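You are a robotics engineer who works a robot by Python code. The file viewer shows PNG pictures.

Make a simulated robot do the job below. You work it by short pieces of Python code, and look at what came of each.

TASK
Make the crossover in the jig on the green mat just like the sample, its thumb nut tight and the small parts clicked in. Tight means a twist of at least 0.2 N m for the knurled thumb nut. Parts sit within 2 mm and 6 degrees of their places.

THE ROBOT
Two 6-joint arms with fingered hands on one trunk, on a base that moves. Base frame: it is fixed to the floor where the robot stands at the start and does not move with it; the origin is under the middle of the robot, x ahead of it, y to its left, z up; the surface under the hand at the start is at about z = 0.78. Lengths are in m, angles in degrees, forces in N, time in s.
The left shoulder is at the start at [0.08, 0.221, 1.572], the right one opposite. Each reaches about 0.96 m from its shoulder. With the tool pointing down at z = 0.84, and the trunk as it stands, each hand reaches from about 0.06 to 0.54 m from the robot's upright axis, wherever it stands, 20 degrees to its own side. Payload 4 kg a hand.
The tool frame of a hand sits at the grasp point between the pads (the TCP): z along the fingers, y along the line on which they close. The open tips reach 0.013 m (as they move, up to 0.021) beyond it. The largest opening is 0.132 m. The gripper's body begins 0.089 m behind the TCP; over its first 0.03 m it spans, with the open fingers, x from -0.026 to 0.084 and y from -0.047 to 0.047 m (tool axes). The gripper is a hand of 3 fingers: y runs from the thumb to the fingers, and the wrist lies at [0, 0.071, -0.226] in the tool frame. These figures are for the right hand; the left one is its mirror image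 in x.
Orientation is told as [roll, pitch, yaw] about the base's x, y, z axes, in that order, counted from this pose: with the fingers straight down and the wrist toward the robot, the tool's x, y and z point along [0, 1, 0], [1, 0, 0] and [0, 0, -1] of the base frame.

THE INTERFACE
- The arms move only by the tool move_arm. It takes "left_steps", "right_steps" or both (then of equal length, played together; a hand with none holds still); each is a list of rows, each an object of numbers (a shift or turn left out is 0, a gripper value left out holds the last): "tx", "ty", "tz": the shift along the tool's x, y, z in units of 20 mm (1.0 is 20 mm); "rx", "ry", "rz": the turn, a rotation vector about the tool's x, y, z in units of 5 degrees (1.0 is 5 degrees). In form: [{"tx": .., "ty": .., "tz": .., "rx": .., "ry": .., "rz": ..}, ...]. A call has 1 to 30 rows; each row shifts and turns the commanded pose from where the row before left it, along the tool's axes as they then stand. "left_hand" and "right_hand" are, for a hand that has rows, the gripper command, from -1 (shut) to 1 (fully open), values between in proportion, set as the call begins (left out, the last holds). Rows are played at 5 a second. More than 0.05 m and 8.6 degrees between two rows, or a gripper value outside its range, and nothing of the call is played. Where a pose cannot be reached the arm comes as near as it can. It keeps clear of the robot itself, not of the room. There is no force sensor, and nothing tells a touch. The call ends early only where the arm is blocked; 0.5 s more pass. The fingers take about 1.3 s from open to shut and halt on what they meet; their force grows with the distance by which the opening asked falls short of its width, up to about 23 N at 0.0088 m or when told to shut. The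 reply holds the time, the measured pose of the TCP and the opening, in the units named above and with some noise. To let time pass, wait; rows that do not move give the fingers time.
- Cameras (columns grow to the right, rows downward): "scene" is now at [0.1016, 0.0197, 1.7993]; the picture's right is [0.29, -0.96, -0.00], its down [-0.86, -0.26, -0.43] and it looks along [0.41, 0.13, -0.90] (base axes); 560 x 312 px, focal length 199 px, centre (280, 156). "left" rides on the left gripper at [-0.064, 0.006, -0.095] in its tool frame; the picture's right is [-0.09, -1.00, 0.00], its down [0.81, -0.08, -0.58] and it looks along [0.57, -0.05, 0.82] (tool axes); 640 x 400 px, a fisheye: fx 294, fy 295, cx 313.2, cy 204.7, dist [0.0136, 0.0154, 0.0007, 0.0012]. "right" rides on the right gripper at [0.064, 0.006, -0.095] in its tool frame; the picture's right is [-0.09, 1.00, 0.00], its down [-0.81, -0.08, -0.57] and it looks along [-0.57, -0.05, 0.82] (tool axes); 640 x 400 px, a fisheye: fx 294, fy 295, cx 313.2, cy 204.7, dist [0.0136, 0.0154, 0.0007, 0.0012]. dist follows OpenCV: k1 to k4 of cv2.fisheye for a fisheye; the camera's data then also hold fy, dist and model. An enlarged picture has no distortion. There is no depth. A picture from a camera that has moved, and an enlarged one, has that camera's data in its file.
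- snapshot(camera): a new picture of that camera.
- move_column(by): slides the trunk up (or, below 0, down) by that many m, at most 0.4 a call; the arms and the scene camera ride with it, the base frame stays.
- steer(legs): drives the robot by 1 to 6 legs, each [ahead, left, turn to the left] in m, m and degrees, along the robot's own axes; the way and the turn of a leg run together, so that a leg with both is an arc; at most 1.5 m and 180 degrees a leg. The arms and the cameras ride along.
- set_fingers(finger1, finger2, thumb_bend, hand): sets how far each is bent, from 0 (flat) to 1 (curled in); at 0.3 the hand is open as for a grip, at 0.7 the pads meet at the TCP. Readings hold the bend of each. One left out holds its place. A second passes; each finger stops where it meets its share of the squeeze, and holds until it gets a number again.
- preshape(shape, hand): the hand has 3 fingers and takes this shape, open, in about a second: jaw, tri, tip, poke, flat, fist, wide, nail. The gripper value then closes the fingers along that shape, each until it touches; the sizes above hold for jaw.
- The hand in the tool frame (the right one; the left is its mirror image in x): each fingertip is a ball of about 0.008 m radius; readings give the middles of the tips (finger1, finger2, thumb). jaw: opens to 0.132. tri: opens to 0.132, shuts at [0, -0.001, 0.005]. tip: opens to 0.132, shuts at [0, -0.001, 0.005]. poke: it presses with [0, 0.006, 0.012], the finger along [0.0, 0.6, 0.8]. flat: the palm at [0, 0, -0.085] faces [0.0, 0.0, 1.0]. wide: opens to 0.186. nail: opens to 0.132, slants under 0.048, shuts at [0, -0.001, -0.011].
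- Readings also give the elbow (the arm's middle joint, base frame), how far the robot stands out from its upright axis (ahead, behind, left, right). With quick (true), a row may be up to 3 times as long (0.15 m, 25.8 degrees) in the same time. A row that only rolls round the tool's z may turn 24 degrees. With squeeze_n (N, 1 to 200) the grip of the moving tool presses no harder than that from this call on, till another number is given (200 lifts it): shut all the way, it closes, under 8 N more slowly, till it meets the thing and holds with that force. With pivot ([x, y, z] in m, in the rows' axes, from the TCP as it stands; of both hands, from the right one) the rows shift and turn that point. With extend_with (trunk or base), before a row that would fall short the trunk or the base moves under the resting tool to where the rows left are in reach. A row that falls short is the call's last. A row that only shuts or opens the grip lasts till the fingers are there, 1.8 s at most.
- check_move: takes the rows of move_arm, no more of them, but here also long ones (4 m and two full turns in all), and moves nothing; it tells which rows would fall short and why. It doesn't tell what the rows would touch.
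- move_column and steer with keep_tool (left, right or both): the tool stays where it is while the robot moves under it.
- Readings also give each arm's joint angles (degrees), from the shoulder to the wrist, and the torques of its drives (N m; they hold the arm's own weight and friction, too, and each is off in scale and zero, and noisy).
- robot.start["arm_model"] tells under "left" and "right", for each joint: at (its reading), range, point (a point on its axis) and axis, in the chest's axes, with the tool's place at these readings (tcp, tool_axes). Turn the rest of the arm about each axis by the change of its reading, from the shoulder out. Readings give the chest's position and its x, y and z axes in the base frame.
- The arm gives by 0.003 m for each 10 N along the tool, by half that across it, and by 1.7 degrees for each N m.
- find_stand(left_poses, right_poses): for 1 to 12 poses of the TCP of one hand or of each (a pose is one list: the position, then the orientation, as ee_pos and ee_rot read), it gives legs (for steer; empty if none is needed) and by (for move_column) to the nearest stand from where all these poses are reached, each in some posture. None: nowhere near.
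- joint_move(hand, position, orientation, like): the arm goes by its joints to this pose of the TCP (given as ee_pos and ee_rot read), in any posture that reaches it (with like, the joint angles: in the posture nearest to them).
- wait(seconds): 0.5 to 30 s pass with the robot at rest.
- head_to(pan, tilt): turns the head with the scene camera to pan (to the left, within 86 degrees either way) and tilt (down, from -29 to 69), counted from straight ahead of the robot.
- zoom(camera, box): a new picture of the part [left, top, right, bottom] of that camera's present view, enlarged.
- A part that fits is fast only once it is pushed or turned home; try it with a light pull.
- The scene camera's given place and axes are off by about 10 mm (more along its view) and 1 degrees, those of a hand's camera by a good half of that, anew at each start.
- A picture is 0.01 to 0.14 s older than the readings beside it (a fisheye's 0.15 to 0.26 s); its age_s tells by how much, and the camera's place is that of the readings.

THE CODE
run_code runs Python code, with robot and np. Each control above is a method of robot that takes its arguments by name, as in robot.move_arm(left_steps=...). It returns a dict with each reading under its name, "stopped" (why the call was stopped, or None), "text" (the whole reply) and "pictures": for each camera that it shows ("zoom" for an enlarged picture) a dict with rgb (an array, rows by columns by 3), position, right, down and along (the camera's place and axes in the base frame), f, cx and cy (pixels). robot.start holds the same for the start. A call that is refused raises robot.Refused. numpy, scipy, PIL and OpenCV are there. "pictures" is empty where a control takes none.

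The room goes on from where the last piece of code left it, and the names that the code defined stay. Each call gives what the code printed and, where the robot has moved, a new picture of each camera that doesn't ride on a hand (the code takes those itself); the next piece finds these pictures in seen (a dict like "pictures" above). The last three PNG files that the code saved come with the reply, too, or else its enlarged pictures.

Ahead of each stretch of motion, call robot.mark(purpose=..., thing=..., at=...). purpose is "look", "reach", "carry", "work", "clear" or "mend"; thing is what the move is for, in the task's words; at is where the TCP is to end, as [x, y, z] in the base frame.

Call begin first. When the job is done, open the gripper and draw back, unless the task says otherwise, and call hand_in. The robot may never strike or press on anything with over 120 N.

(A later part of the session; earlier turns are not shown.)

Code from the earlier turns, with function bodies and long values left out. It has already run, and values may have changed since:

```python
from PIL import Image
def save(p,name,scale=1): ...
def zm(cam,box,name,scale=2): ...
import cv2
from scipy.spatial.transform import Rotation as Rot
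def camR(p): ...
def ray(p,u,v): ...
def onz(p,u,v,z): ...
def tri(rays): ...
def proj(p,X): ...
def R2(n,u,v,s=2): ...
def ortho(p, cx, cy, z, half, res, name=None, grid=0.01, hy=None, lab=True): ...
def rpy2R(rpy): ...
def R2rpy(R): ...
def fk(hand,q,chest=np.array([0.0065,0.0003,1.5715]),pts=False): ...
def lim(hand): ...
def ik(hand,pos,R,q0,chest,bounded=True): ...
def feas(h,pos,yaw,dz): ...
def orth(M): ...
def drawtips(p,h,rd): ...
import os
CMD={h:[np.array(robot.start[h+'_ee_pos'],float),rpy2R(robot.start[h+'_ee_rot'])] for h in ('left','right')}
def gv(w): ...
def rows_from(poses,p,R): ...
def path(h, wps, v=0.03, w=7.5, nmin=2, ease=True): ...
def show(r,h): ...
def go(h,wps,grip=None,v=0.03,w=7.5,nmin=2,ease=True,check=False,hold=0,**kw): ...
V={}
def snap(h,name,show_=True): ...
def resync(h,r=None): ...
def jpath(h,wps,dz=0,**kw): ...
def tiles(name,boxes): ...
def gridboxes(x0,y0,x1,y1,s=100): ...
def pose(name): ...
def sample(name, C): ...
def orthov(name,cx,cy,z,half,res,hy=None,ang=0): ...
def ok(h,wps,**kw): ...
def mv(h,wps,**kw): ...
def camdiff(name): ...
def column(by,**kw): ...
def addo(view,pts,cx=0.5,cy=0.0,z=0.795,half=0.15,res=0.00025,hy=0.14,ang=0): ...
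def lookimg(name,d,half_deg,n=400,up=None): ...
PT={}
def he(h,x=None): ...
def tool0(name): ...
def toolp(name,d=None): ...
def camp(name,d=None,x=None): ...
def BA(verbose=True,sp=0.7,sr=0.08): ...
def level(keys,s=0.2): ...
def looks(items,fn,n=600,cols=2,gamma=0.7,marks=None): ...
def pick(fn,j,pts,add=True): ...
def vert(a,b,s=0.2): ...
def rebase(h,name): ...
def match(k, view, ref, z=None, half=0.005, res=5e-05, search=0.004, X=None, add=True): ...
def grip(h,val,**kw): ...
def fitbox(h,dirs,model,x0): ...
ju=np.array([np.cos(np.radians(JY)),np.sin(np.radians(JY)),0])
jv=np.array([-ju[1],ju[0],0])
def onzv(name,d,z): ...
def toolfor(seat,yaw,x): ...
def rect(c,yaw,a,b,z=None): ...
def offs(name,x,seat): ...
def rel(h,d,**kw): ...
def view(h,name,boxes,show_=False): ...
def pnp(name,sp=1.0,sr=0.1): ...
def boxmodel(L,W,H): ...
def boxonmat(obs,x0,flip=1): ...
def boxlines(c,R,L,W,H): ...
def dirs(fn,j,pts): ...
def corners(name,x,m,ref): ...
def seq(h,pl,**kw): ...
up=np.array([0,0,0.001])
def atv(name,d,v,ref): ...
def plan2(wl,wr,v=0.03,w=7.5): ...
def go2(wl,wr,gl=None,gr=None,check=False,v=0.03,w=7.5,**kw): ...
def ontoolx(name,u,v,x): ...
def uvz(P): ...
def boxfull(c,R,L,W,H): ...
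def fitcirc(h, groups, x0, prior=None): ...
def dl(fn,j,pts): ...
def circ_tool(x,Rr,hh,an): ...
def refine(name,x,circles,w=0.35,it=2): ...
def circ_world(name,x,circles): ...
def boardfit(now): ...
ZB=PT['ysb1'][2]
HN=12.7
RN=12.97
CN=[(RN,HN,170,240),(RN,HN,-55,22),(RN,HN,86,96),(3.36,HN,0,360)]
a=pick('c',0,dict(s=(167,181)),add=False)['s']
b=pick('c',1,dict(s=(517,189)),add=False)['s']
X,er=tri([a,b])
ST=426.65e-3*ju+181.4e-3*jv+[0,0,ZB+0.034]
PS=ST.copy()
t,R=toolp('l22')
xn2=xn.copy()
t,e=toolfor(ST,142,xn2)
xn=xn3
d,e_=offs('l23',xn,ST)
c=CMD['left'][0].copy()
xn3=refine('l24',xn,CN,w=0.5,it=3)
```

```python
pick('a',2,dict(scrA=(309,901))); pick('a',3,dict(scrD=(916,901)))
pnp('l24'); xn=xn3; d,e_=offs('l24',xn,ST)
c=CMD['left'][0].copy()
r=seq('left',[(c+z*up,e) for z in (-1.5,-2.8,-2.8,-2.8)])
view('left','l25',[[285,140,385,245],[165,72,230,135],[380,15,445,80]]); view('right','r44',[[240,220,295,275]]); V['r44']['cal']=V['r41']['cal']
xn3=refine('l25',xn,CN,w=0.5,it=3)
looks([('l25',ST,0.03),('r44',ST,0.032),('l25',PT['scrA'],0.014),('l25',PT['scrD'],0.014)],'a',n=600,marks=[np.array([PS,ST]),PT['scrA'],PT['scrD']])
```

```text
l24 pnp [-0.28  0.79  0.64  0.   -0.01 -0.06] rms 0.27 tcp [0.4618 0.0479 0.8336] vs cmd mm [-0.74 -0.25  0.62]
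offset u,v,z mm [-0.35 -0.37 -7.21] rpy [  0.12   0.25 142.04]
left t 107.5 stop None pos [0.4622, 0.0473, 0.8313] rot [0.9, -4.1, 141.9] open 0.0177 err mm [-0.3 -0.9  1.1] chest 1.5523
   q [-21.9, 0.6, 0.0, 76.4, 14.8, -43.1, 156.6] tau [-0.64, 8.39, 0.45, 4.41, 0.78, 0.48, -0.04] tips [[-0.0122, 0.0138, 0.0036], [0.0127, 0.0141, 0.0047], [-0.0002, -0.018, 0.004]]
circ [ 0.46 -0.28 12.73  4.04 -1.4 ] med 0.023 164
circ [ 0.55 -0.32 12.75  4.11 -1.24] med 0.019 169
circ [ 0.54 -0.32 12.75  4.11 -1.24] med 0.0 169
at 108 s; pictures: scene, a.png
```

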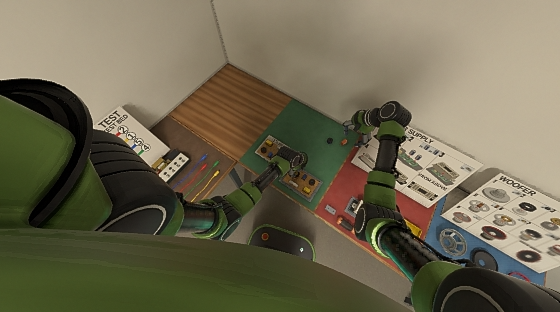

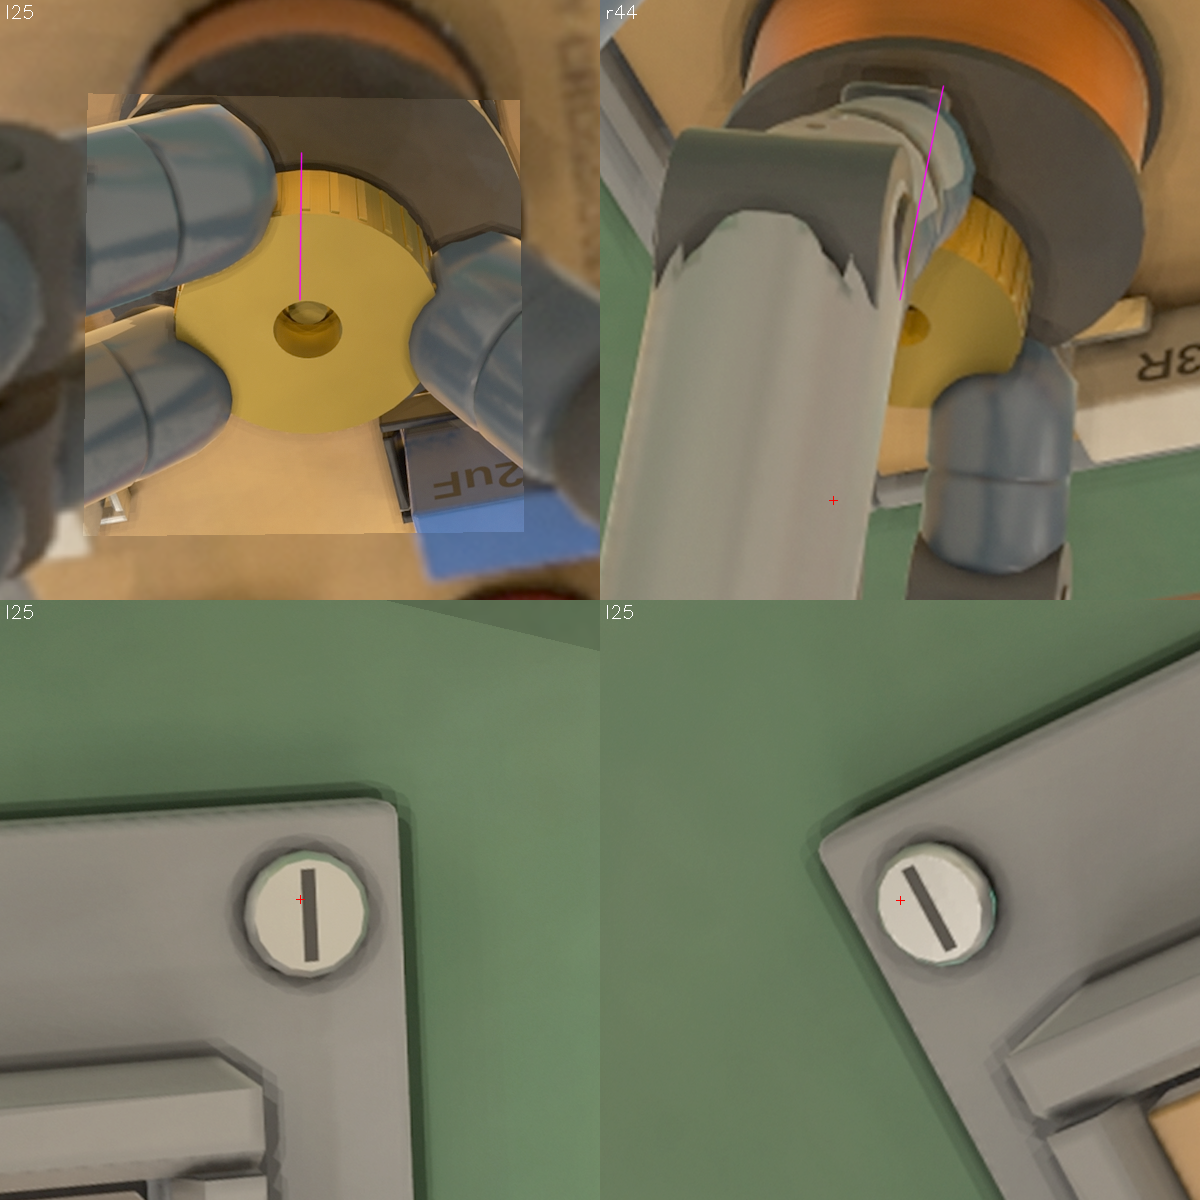

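```python
pick('a',2,dict(scrA=(309,915))); pick('a',3,dict(scrD=(929,909)))
pnp('l25'); xn=xn3; d,e_=offs('l25',xn,ST)
c=CMD['left'][0].copy(); Rc_=CMD['left'][1].copy(); e0=R2rpy(Rc_)
ax=c+Rc_@np.array([0.0004,0.0002,0.0045]); print('axis cmd',uvz(ax),uvz(ST))
def turn_poses(c,e0,ax,yaws,dz):
    out=[]
    for y,z in zip(yaws,dz):
        Rz=Rot.from_euler('z',y-e0[2],degrees=True).as_matrix()
        out.append((ax+Rz@(c-ax)+[0,0,z],np.array([e0[0],e0[1],y])))
    return out
def seqok(h,pl):
    t=robot.check_move(**{h+'_steps':rows_from([(np.array(p),rpy2R(e)) for p,e in pl],*CMD[h])})['text']
    if 'every row is in reach' not in t: print(t); return False
    return True
ys=np.r_[e0[2]-4,np.linspace(e0[2]-12,-34,21),-38,-38,-38]
pl=turn_poses(c,e0,ax,ys,np.full(len(ys),0.0005))
robot.mark(purpose='work',thing='thumb nut',at=list(c))
if seqok('left',pl):
    r=seq('left',pl)
    view('left','l26',[[285,140,385,245]],True); view('right','r45',[[240,220,295,275]]); V['r45']['cal']=V['r41']['cal']
    xn3=refine('l26',xn,CN,w=0.6,it=3)
    looks([('l26',ST,0.03),('r45',ST,0.032)],'a',n=600,marks=[np.array([PS,ST]),PT['scrA'],PT['scrD']])
```

```text
l25 pnp [-0.13  2.77 -0.03  0.   -0.   -0.05] rms 0.22 tcp [0.4619 0.048  0.8321] vs cmd mm [-0.63 -0.2   1.92]
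offset u,v,z mm [-0.09 -0.22 -7.98] rpy [ -0.31   0.15 142.03]
axis cmd [427.24 181.81  32.36] [426.65 181.4   34.  ]
left t 112.7 stop None pos [0.4598, 0.047, 0.8327] rot [0.9, -3.8, -38.1] open 0.0165 err mm [-1.3 -1.1  2. ] chest 1.5509
   q [-26.7, 19.1, 0.0, 52.0, -7.7, -106.5, -10.9] tau [1.1, 12.06, -0.07, 2.81, 0.25, -0.88, -0.14] tips [[-0.012, 0.0119, 0.0037], [0.0118, 0.0147, 0.0032], [0.0, -0.0179, 0.0038]]
circ [ 0.65 -0.4  12.82  3.73 -1.28] med 0.017 174
circ [ 0.85 -0.43 13.05  3.71 -1.05] med 0.005 174
circ [ 0.91 -0.45 13.12  3.73 -0.98] med 0.003 174
at 113 s; pictures: scene, l26.png, a.png
```

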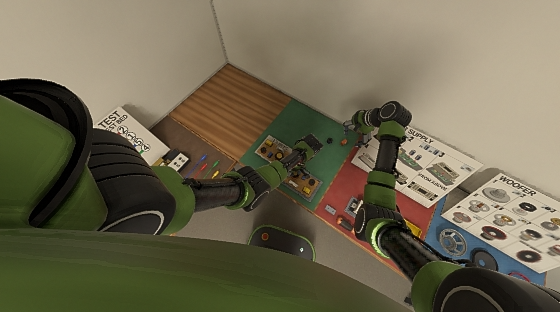

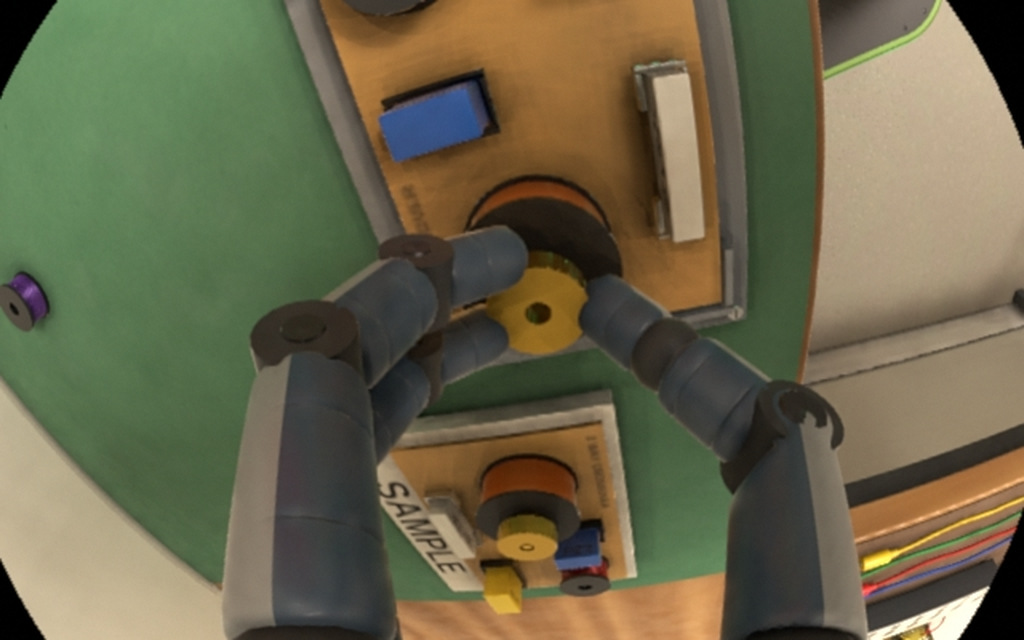

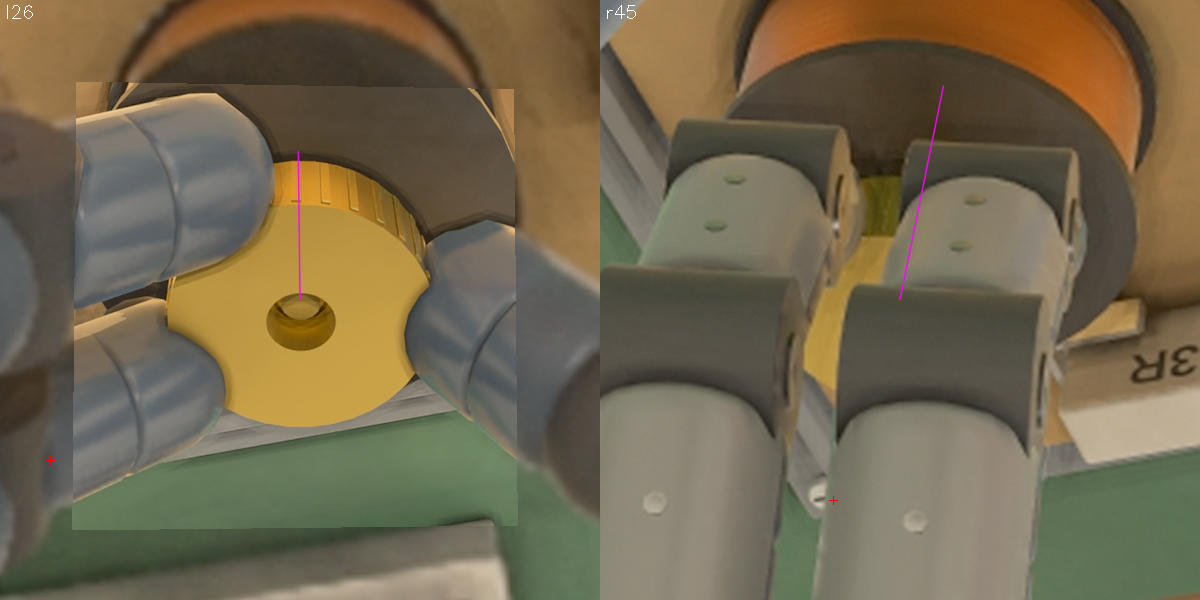

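```python
ys=np.r_[-42,np.linspace(-50,-192,18),-196,-196,-196]
pl=turn_poses(c,e0,ax,ys,np.full(len(ys),0.0005))
if seqok('left',pl):
    r=seq('left',pl)
    view('left','l27',[[285,140,385,245]],False); view('right','r46',[[240,220,295,275]]); V['r46']['cal']=V['r41']['cal']
    XN={'l25':xn,'l26':xn3}
    XN['l27']=refine('l27',xn3,CN,w=0.6,it=3)
    def topc(name): 
        t,R=toolp(name); return t+R@circ_tool(XN[name],0,HN,np.array([0.]))[0]
    def studmarks(name,depths=(0,1,2,3,4,5)):
        t,R=toolp(name); return [t+R@circ_tool(XN[name],2.05,HN-dd,np.array([0.]))[0] for dd in depths]
    def borelook(names,fn='a'):
        ims=[]
        for nm in names:
            looks([(nm,topc(nm),0.006)],'tmp',n=440,cols=1,marks=studmarks(nm)); ims.append(np.array(Image.open('tmp.png')))
        os.remove('tmp.png'); Image.fromarray(np.hstack(ims)).save(fn+'.png')
    borelook(['l25','l26','l27'])
    looks([('l27',ST,0.03),('r46',ST,0.032)],'b',n=600,marks=[np.array([PS,ST]),PT['scrA'],PT['scrD']])
```

```text
left t 117.1 stop None pos [0.4619, 0.0472, 0.8325] rot [0.8, -4.1, 164.0] open 0.0164 err mm [-0.5 -1.3  1.8] chest 1.5526
   q [-25.3, 0.1, 0.0, 76.8, -7.5, -41.3, -166.4] tau [0.31, 8.73, -0.04, 5.62, 0.6, 0.61, -0.04] tips [[-0.0121, 0.0123, 0.0047], [0.0118, 0.0147, 0.0032], [0.0, -0.0179, 0.0038]]
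circ [ 0.79 -0.49 13.09  4.06 -0.81] med 0.019 171
circ [ 0.63 -0.45 12.91  4.02 -1.  ] med 0.007 170
circ [ 0.72 -0.48 13.01  4.11 -0.91] med 0.005 170
at 117 s; pictures: scene, a.png, b.png
```

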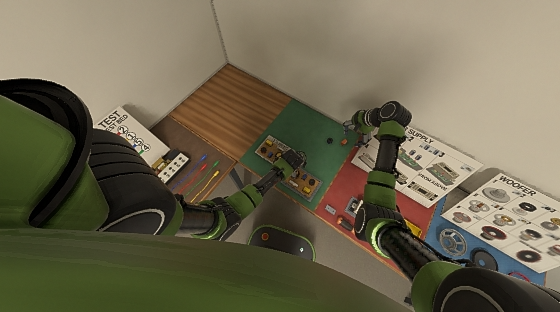

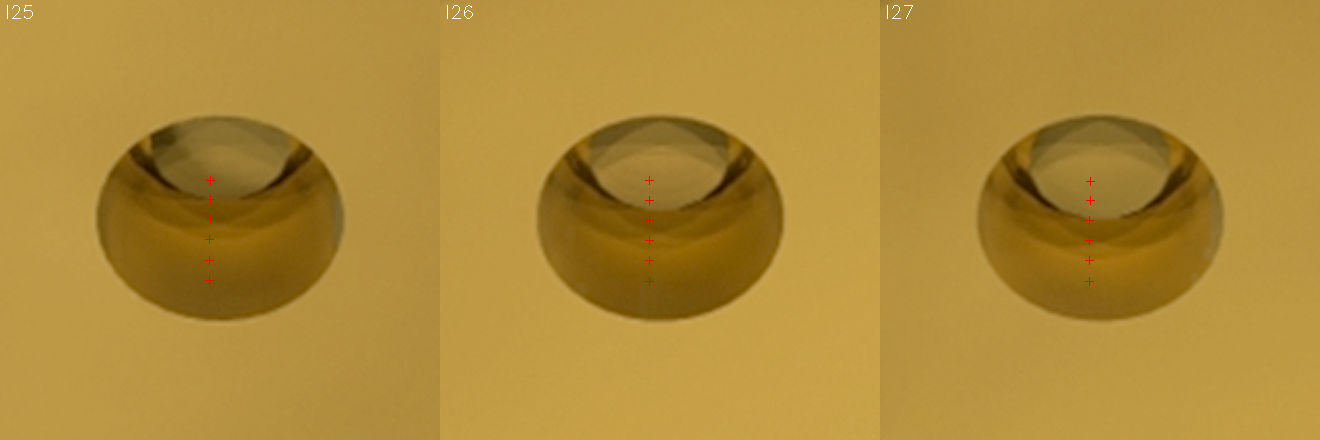

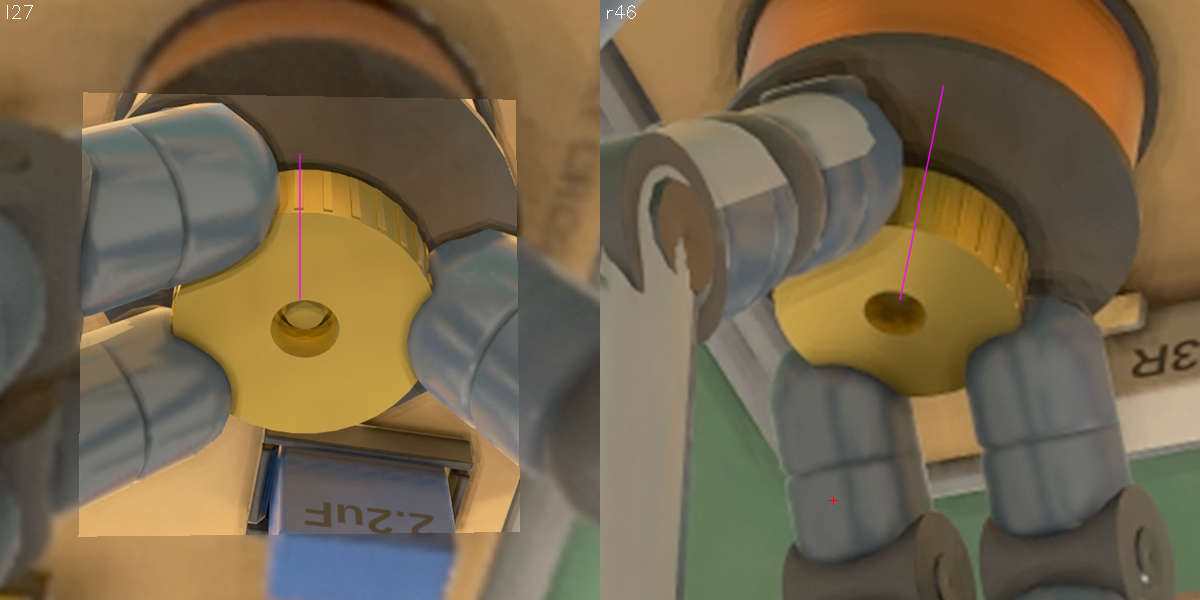

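```python
AX=ST+0.0005*ju+0.0003*jv
def npose(yaw,z,pitch=-3.5):
    R=rpy2R([0,pitch,yaw]); p=np.array([AX[0],AX[1],0])-R@np.array([0,0.0003,0.0045]); p[2]=z
    return p,np.array([0,pitch,yaw])
def windback(z0,z1,y0=-196,y1=143,pitch=-3.5):
    # open first, then swing back a little above the coil
    r=seq('left',[npose(y0,z0+0.0015,pitch)]*2,left_hand=gv(0.046))
    ys=np.r_[y0+4,y0+14,np.linspace(y0+32,y1-32,15),y1-14,y1-4,y1,y1,y1]
    zs=np.r_[z0+0.004,np.full(17,z0+0.007),z1+0.004,z1+0.001,z1,z1]
    pl=[npose(y,z,pitch) for y,z in zip(ys,zs)]
    return seq('left',pl,quick=True)
robot.mark(purpose='work',thing='thumb nut',at=list(npose(143,0.8315)[0]))
r=windback(0.8307,0.8313)
view('left','l28',[[285,140,385,245],[165,72,230,135],[380,15,445,80]],False)
looks([('l28',ST,0.035),('l28',PT['scrA'],0.014),('l28',PT['scrD'],0.014)],'a',n=460,cols=3,marks=[np.array([PS,ST]),PT['scrA'],PT['scrD']])
```

```text
left t 118.1 stop None pos [0.4606, 0.047, 0.8317] rot [0.1, -3.8, 164.1] open 0.039 err mm [-1.6 -0.9 -0.5] chest 1.5526
   q [-25.9, -0.1, 0.0, 77.1, -8.9, -41.5, -165.3] tau [0.44, 9.97, 0.74, 5.27, 0.2, 0.5, -0.21] tips [[-0.0119, 0.0264, 0.0048], [0.0124, 0.0257, 0.0055], [-0.0001, -0.0294, 0.0045]]
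left t 123.1 stop None pos [0.4612, 0.0469, 0.8318] rot [0.0, -3.7, 143.2] open 0.0461 err mm [-1.  -0.8  0.5] chest 1.5526
   q [-22.6, 0.2, 0.0, 76.6, 12.7, -41.9, 159.0] tau [-0.22, 10.16, 0.11, 5.27, 0.27, 0.59, -0.17] tips [[-0.0124, 0.0307, 0.0053], [0.0121, 0.031, 0.0053], [-0.0007, -0.0326, 0.0041]]
at 123 s; pictures: scene, a.png
```

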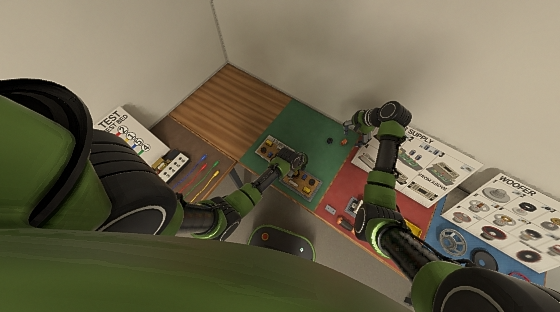

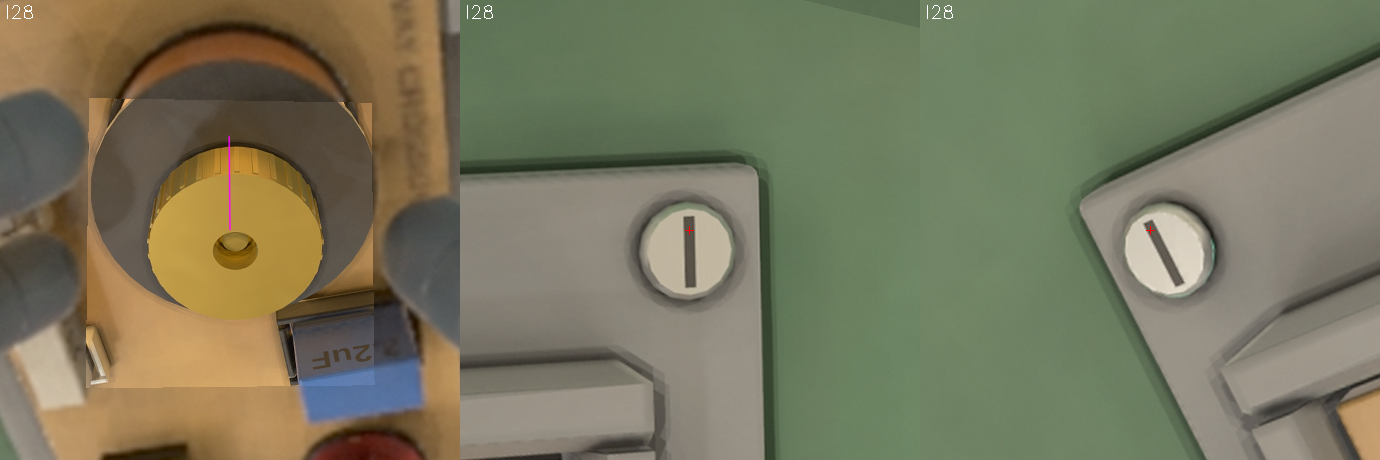

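```python
pick('a',1,dict(scrA=(690,252))); pick('a',2,dict(scrD=(1164,252)))
pnp('l28')
x0=fitcirc('left',[(RN,HN,dl('a',0,[(235,173),(149,245),(323,245),(235,320),(173,194),(297,194),(173,297),(297,297)])),(3.36,HN,dl('a',0,[(213,251),(258,251),(235,232),(235,270)]))],xn)
CF=[(RN,HN,0,360),(3.36,HN,0,360)]
XN['l28']=refine('l28',x0,CF,w=0.35,it=3); offs('l28',XN['l28'],ST)
tc_=circ_tool(XN['l28'],0,HN,np.array([0.]))[0]*1000; print('top in tool',tc_)
def stroke(z0,z1,y0=143,y1=-196,pitch=-3.5,step=11.9):
    n=int(np.ceil((y0-y1-10)/step)); ys=np.r_[y0-5,np.linspace(y0-5,y1+5,n+1)[1:],y1]
    zs=z0+(z1-z0)*(y0-ys)/(y0-y1)
    pl=[npose(y,z,pitch) for y,z in zip(ys,zs)]; print(len(pl))
    if not seqok('left',pl): raise RuntimeError
    return seq('left',pl,quick=True)
if abs(tc_[0])<1.8 and abs(tc_[1])<1.8 and tc_[2]<2.5:
    r=grip('left',-1.0)
    view('left','l29',[[285,140,385,245]],False); XN['l29']=refine('l29',XN['l28'],CN,w=0.8,it=4)
    r=stroke(0.8313,0.8305)
    view('left','l30',[[285,140,385,245]],False); XN['l30']=refine('l30',XN['l29'],CN,w=0.8,it=4)
    borelook(['l28','l29','l30'])
    looks([('l29',ST,0.03),('l30',ST,0.03)],'b',n=600)
```

```text
l28 pnp [ 0.5   3.07  1.04  0.01 -0.01 -0.05] rms 0.23 tcp [0.462  0.0479 0.8314] vs cmd mm [-0.2   0.18  0.07]
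circ [ 0.43 -0.73 12.83  4.36  0.11] med 0.044 12
circ [ 0.72 -0.63 13.15  3.72  0.08] med 0.018 210
circ [ 0.71 -0.63 13.15  3.71  0.01] med 0.024 211
circ [ 0.7  -0.63 13.15  3.71  0.  ] med 0.025 212
offset u,v,z mm [ 0.37 -0.4  -9.18] rpy [  0.1    0.13 143.22]
top in tool [0.7044 0.1924 0.4762]
left t 124.9 stop None pos [0.4618, 0.0477, 0.831] rot [0.0, -3.7, 143.2] open 0.0189 err mm [-0.4 -0.  -0.3] chest 1.5526
   q [-22.6, 0.1, 0.0, 76.7, 12.8, -42.0, 158.8] tau [0.52, 10.32, 0.26, 5.83, 0.39, 0.8, -0.23] tips [[-0.0123, 0.0144, 0.0048], [0.0121, 0.0148, 0.0043], [0.0009, -0.0191, 0.0045]]
circ [-0.04 -0.76 12.65  3.89 -0.48] med 0.022 171
circ [-0.1  -0.72 12.57  3.78 -0.51] med 0.005 171
circ [-0.21 -0.76 12.43  4.08 -0.61] med 0.007 171
circ [-0.19 -0.71 12.46  3.83 -0.57] med 0.006 170
30
left t 131.5 stop None pos [0.4623, 0.0474, 0.8305] rot [0.0, -3.5, 164.1] open 0.0173 err mm [ 0.1 -0.5  0. ] chest 1.5526
   q [-25.9, -0.1, 0.0, 76.8, -9.1, -40.9, -165.1] tau [-0.18, 11.33, 0.42, 6.84, 0.52, 0.74, -0.1] tips [[-0.0115, 0.0134, 0.0055], [0.0113, 0.0142, 0.0052], [0.0001, -0.0188, 0.0045]]
circ [-0.3  -0.53 12.63  3.53 -0.35] med 0.02 173
circ [-0.22 -0.53 12.73  3.48 -0.28] med 0.004 174
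circ [-0.24 -0.54 12.71  3.55 -0.32] med 0.002 174
circ [-0.26 -0.55 12.7   3.58 -0.33] med 0.001 174
at 131 s; pictures: scene, a.png, b.png
```

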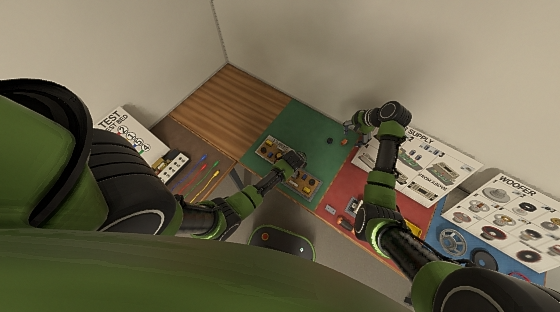

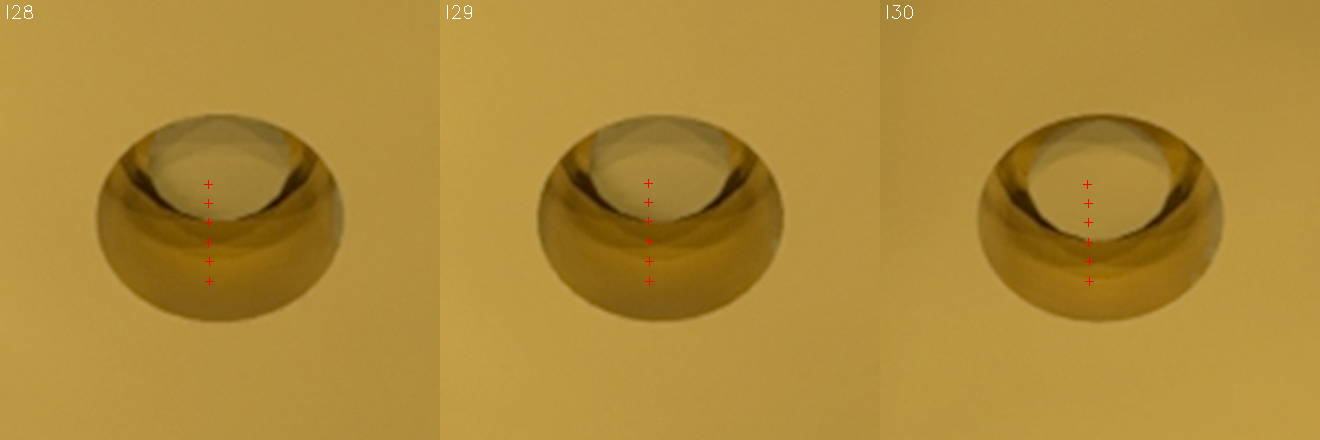

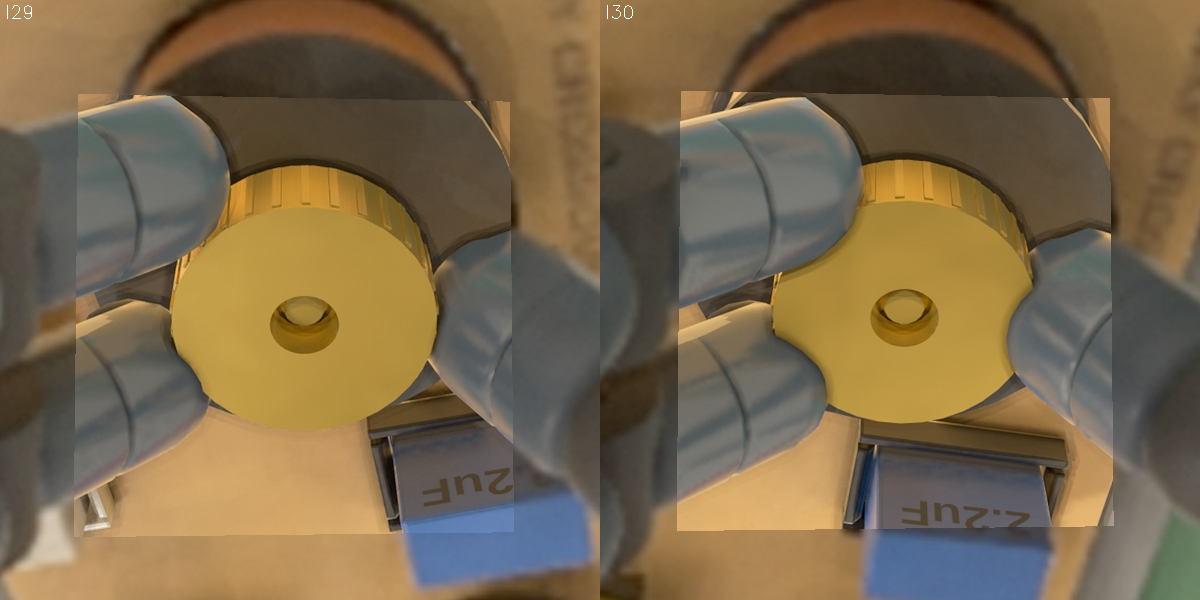

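```python
r=windback(0.8305,0.8306)
view('left','l31',[[285,140,385,245]],False); XN['l31']=refine('l31',XN['l30'],CF,w=0.9,it=4)
tc_=circ_tool(XN['l31'],0,HN,np.array([0.]))[0]*1000; print('top in tool',tc_)
if abs(tc_[0])<1.8 and abs(tc_[1])<1.8 and tc_[2]<2.5:
    r=grip('left',-1.0)
    r=stroke(0.8306,0.8299)
    view('left','l32',[[285,140,385,245]],False); XN['l32']=refine('l32',XN['l30'],CN,w=0.9,it=4)
    borelook(['l30','l31','l32'])
    view('right','r47',[[240,220,295,275]]); V['r47']['cal']=V['r41']['cal']
    looks([('l32',ST,0.03),('r47',ST,0.03)],'b',n=600)
```

```text
left t 132.5 stop None pos [0.4619, 0.0457, 0.8324] rot [0.1, -3.6, 164.2] open 0.0416 err mm [-0.3 -2.2  0.4] chest 1.5527
   q [-25.9, -0.1, 0.0, 77.2, -8.9, -41.3, -165.2] tau [0.27, 10.01, 0.29, 5.68, 0.14, 0.51, -0.21] tips [[-0.0122, 0.0284, 0.0063], [0.0119, 0.0281, 0.0053], [0.0005, -0.0304, 0.0041]]
left t 137.0 stop None pos [0.4621, 0.0471, 0.8312] rot [0.2, -3.8, 143.1] open 0.0458 err mm [-0.1 -0.6  0.6] chest 1.5526
   q [-22.7, 0.1, 0.0, 76.8, 12.5, -42.0, 159.2] tau [-0.12, 10.41, 0.59, 5.23, 0.27, 0.66, -0.12] tips [[-0.0124, 0.031, 0.0058], [0.012, 0.0312, 0.005], [-0.0003, -0.0317, 0.0035]]
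circ [ 0.28 -0.86 13.49  4.97  2.89] med 0.26 153
circ [ 0.57 -0.88 15.34  4.47  3.05] med 0.064 175
circ [-0.31 -0.66 15.2   3.7   0.17] med 0.024 227
circ [-0.26 -0.69 15.27  3.78  0.14] med 0.007 229
top in tool [-0.2926  0.1483  2.5979]
at 137 s; pictures: scene, 584_zoom.png
```

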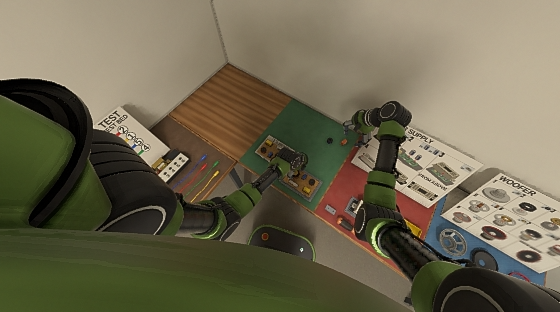

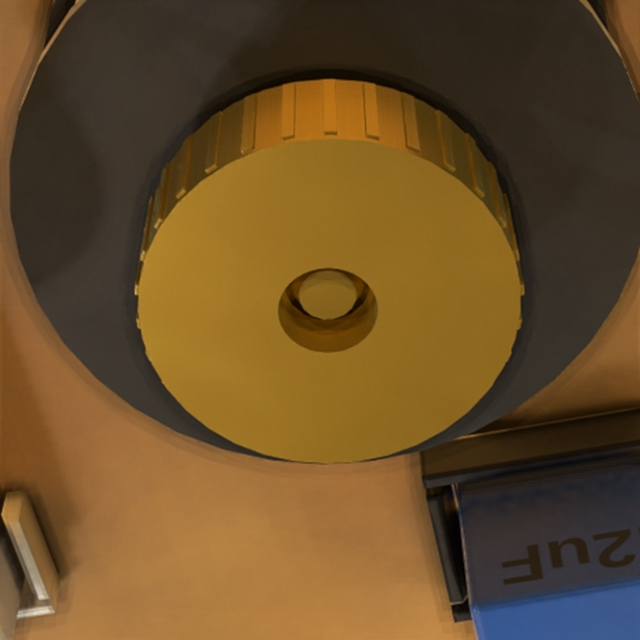

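```python
r=grip('left',-1.0)
view('left','l31b',[[285,140,385,245]],False); XN['l31b']=refine('l31b',XN['l28'],CN,w=0.9,it=4)
tc_=circ_tool(XN['l31b'],0,HN,np.array([0.]))[0]*1000; print('top in tool',tc_)
if abs(tc_[0])<1.8 and abs(tc_[1])<1.8 and tc_[2]<2.2:
    r=stroke(0.8306,0.8297)
    view('left','l32',[[285,140,385,245]],False); XN['l32']=refine('l32',XN['l31b'],CN,w=0.9,it=4)
    borelook(['l30','l31b','l32'])
    view('right','r47',[[240,220,295,275]]); V['r47']['cal']=V['r41']['cal']
    looks([('l32',ST,0.03),('r47',ST,0.03)],'b',n=600)
```

```text
left t 138.8 stop None pos [0.462, 0.0469, 0.8308] rot [0.1, -3.8, 143.0] open 0.0174 err mm [-0.2 -0.8  0.2] chest 1.5526
   q [-22.7, 0.1, 0.0, 76.7, 12.5, -42.0, 159.1] tau [0.3, 10.46, 0.49, 5.92, 0.11, 0.62, -0.17] tips [[-0.0122, 0.0142, 0.0041], [0.0123, 0.0138, 0.0048], [0.0005, -0.02, 0.004]]
circ [ 4.17 -0.97 17.74  0.8   5.48] med 0.213 104
circ [ 9.18 -2.82 23.39  4.28 14.71] med 0.145 135
circ [ 0.22 -1.48 14.71  3.61  1.22] med 0.028 153
circ [-0.86 -1.32 13.58  3.73 -0.43] med 0.022 165
top in tool [-0.7632 -0.4926  0.9091]
30
left t 146.0 stop None pos [0.462, 0.0462, 0.8308] rot [-0.1, -3.6, 164.2] open 0.0172 err mm [-0.2 -1.7  1.1] chest 1.5526
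   q [-26.1, -0.1, 0.0, 76.8, -9.5, -41.1, -164.6] tau [-0.43, 9.95, 0.25, 7.13, 0.1, 0.57, -0.13] tips [[-0.0122, 0.0142, 0.0041], [0.0115, 0.0133, 0.0039], [0.0005, -0.02, 0.004]]
circ [-1.2  -0.99 13.99  3.93 -0.06] med 0.02 174
circ [-1.15 -0.97 14.08  3.87  0.05] med 0.03 173
circ [-1.02 -0.96 14.24  3.7   0.18] med 0.007 174
circ [-1.03 -0.96 14.22  3.74  0.16] med 0.003 174
at 146 s; pictures: scene, a.png, b.png
```

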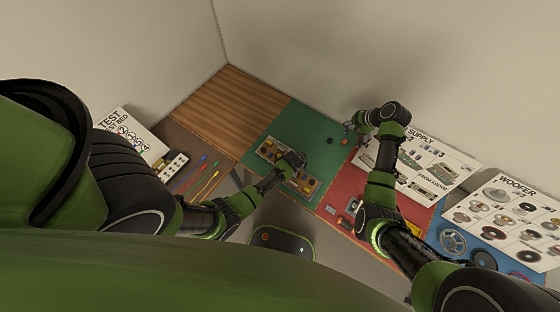

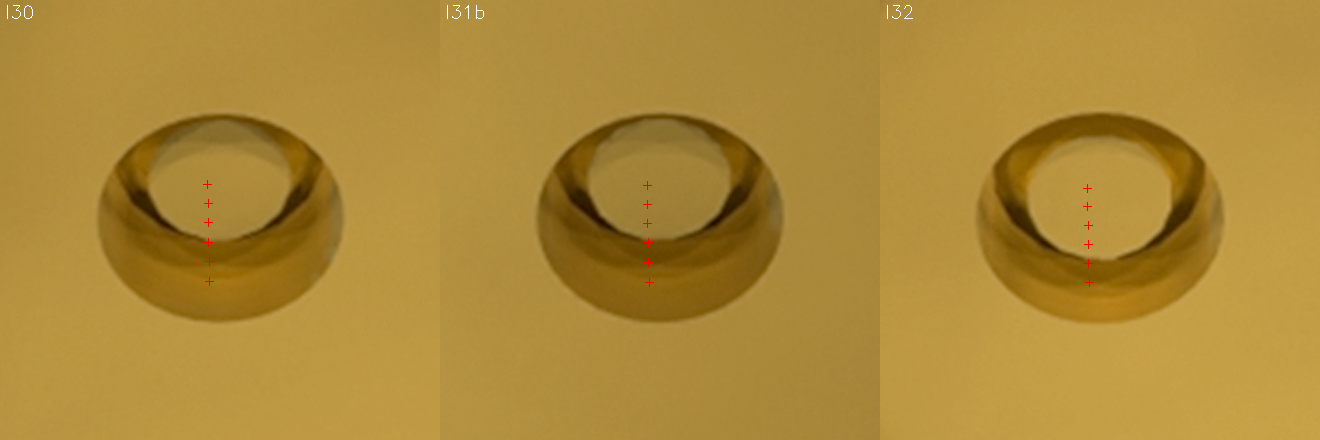

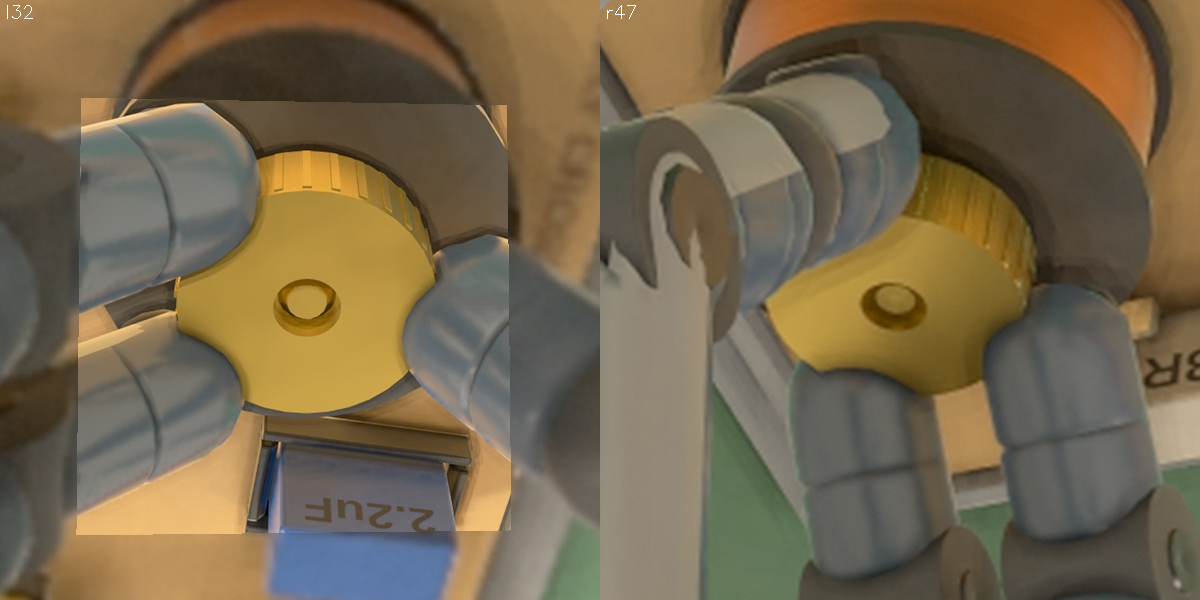

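```python
r=windback(0.8297,0.8302)
r=grip('left',-1.0)
view('left','l33',[[285,140,385,245]],False); XN['l33']=refine('l33',XN['l32'],CN,w=0.9,it=4)
tc_=circ_tool(XN['l33'],0,HN,np.array([0.]))[0]*1000; print('top in tool',tc_)
if abs(tc_[0])<1.9 and abs(tc_[1])<1.9 and tc_[2]<2.6:
    ys=np.r_[138,np.linspace(138,-107,22)[1:],-112,-112,-112]
    r=seq('left',[npose(y,0.8297-0.0005*(143-y)/255) for y in ys],quick=True)
    view('left','l34',[[285,140,385,245]],False); XN['l34']=refine('l34',XN['l33'],CN,w=0.9,it=4)
    borelook(['l32','l33','l34'])
    looks([('l33',topc('l33'),0.022),('l34',topc('l34'),0.022)],'b',n=650)
```

```text
left t 147.8 stop None pos [0.4628, 0.045, 0.8334] rot [-0.1, -3.7, 164.1] open 0.0471 err mm [ 0.6 -2.9  2.2] chest 1.5526
   q [-26.1, 0.0, 0.0, 77.2, -9.2, -41.5, -164.9] tau [0.89, 10.24, 0.13, 5.53, 0.11, 0.58, -0.18] tips [[-0.0117, 0.0306, 0.0054], [0.0115, 0.0307, 0.0055], [-0.0001, -0.0319, 0.0028]]
left t 152.4 stop None pos [0.4612, 0.0467, 0.8328] rot [0.1, -3.8, 143.2] open 0.0471 err mm [-1.  -1.   2.6] chest 1.5526
   q [-22.8, 0.0, 0.0, 76.9, 12.5, -42.1, 159.3] tau [0.08, 10.35, 0.54, 5.68, 0.24, 0.55, -0.21] tips [[-0.0117, 0.0306, 0.0054], [0.0115, 0.0307, 0.0055], [-0.0001, -0.0319, 0.0028]]
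left t 154.4 stop None pos [0.4606, 0.0461, 0.8312] rot [0.1, -3.9, 143.1] open 0.0201 err mm [-1.6 -1.6  1. ] chest 1.5526
   q [-22.8, 0.0, 0.0, 76.9, 12.5, -42.1, 159.2] tau [0.51, 10.18, 0.02, 5.88, 0.34, 0.81, -0.28] tips [[-0.0121, 0.0152, 0.0045], [0.0114, 0.0132, 0.0051], [-0.0003, -0.0206, 0.0041]]
circ [ 0.3  -0.88 15.95  0.04  4.03] med 0.13 149
circ [-0.9  -1.65 15.47  3.32  0.79] med 0.029 172
circ [-1.39 -1.65 15.01  3.68 -0.18] med 0.017 172
circ [-1.37 -1.67 15.05  3.78 -0.21] med 0.008 172
top in tool [-1.3241 -0.8346  2.3809]
left t 159.6 stop None pos [0.4629, 0.0476, 0.8309] rot [-0.3, -3.3, -111.9] open 0.0202 err mm [ 1.  -1.   1.7] chest 1.5514
   q [-32.4, 10.4, 0.0, 64.1, -36.3, -83.8, -72.5] tau [-1.34, 9.05, 0.42, 3.85, 0.31, -1.01, -0.73] tips [[-0.0123, 0.0138, 0.0033], [0.0116, 0.0105, 0.0043], [0.0004, -0.0186, 0.0022]]
circ [-0.78 -0.92 15.    3.33  2.34] med 0.027 171
circ [-1.47 -0.78 14.16  3.51  1.5 ] med 0.015 171
circ [-1.38 -0.78 14.27  3.5   1.6 ] med 0.004 170
circ [-1.42 -0.77 14.22  3.51  1.55] med 0.002 170
at 160 s; pictures: scene, a.png, b.png
```

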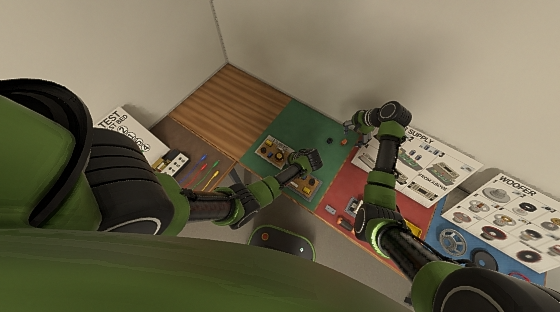

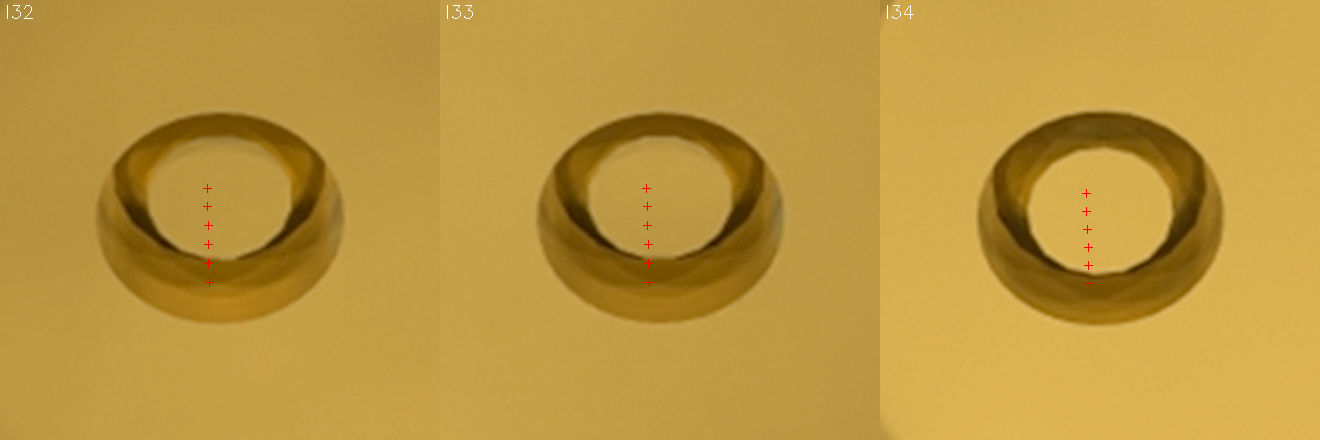

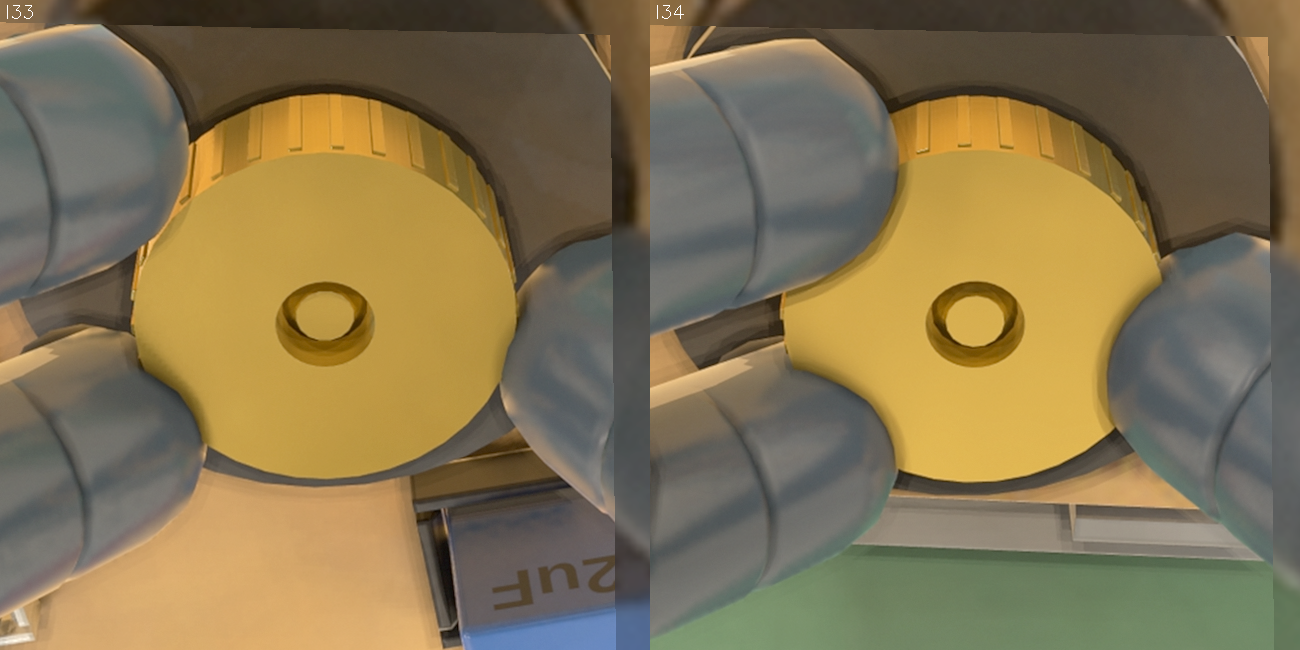

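```python
def knurl(name,x=None):
    x=XN[name] if x is None else x; tc,Rc=he('left')
    an=np.radians(np.arange(150,235,0.25)); rows=[]
    for hh in np.linspace(HN+0.5,3.0,70):
        rows.append(sample(name,(circ_tool(x,RN+0.1,hh,an)-tc)@Rc))
    return np.array(rows)
def knurlimg(names,fn):
    ims=[]
    for nm in names:
        k=cv2.resize(np.clip((knurl(nm)/255.)**0.8*255,0,255).astype(np.uint8),None,fx=3.5,fy=1.6,interpolation=cv2.INTER_CUBIC); cv2.putText(k,nm,(5,100),0,0.6,(255,255,255),1)
        for a in range(150,235,10): cv2.putText(k,str(a),(int((a-150)*14),12),0,0.4,(255,255,255),1); cv2.line(k,(int((a-150)*14),0),(int((a-150)*14),8),(255,255,255),1)
        ims.append(k)
    Image.fromarray(np.vstack(ims)).save(fn+'.png')
knurlimg(['l29','l30','l31b','l32','l33','l34'],'k')
# the sample's nut, seen in l15
t,R=toolp('l15'); b=R.T@(PT['snut']-[0,0,HN/1000]-t)*1000; rv=np.degrees(Rot.align_vectors([R.T@np.array([0,0,-1.])],[[0,0,1.]])[0].as_rotvec())
XN['l15']=refine('l15',np.r_[b,rv[:2],0],CF,w=0.5,it=3)
looks([('l15',topc('l15'),0.006),('l34',topc('l34'),0.006)],'a',n=600,marks=None)
ims=[]
for nm in ('l15','l34'):
    t,R=toolp(nm); M=[circ_tool(XN[nm],2.0,HN-dd,np.radians(np.arange(0,361,10.)))@R.T+t for dd in (0,)]
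    looks([(nm,topc(nm),0.005)],'tmp',n=600,cols=1,marks=M+[t+R@circ_tool(XN[nm],0,HN-dd,np.array([0.]))[0] for dd in (0,0.5,1)]); ims.append(np.array(Image.open('tmp.png')))
os.remove('tmp.png'); Image.fromarray(np.hstack(ims)).save('a.png')
```

```text
circ [ 13.   120.21  46.53   3.75   0.36] med 0.013 239
circ [ 13.01 120.23  46.56   3.72   0.33] med 0.005 240
circ [ 13.01 120.24  46.56   3.71   0.32] med 0.001 240
at 160 s; pictures: k.png, a.png
```

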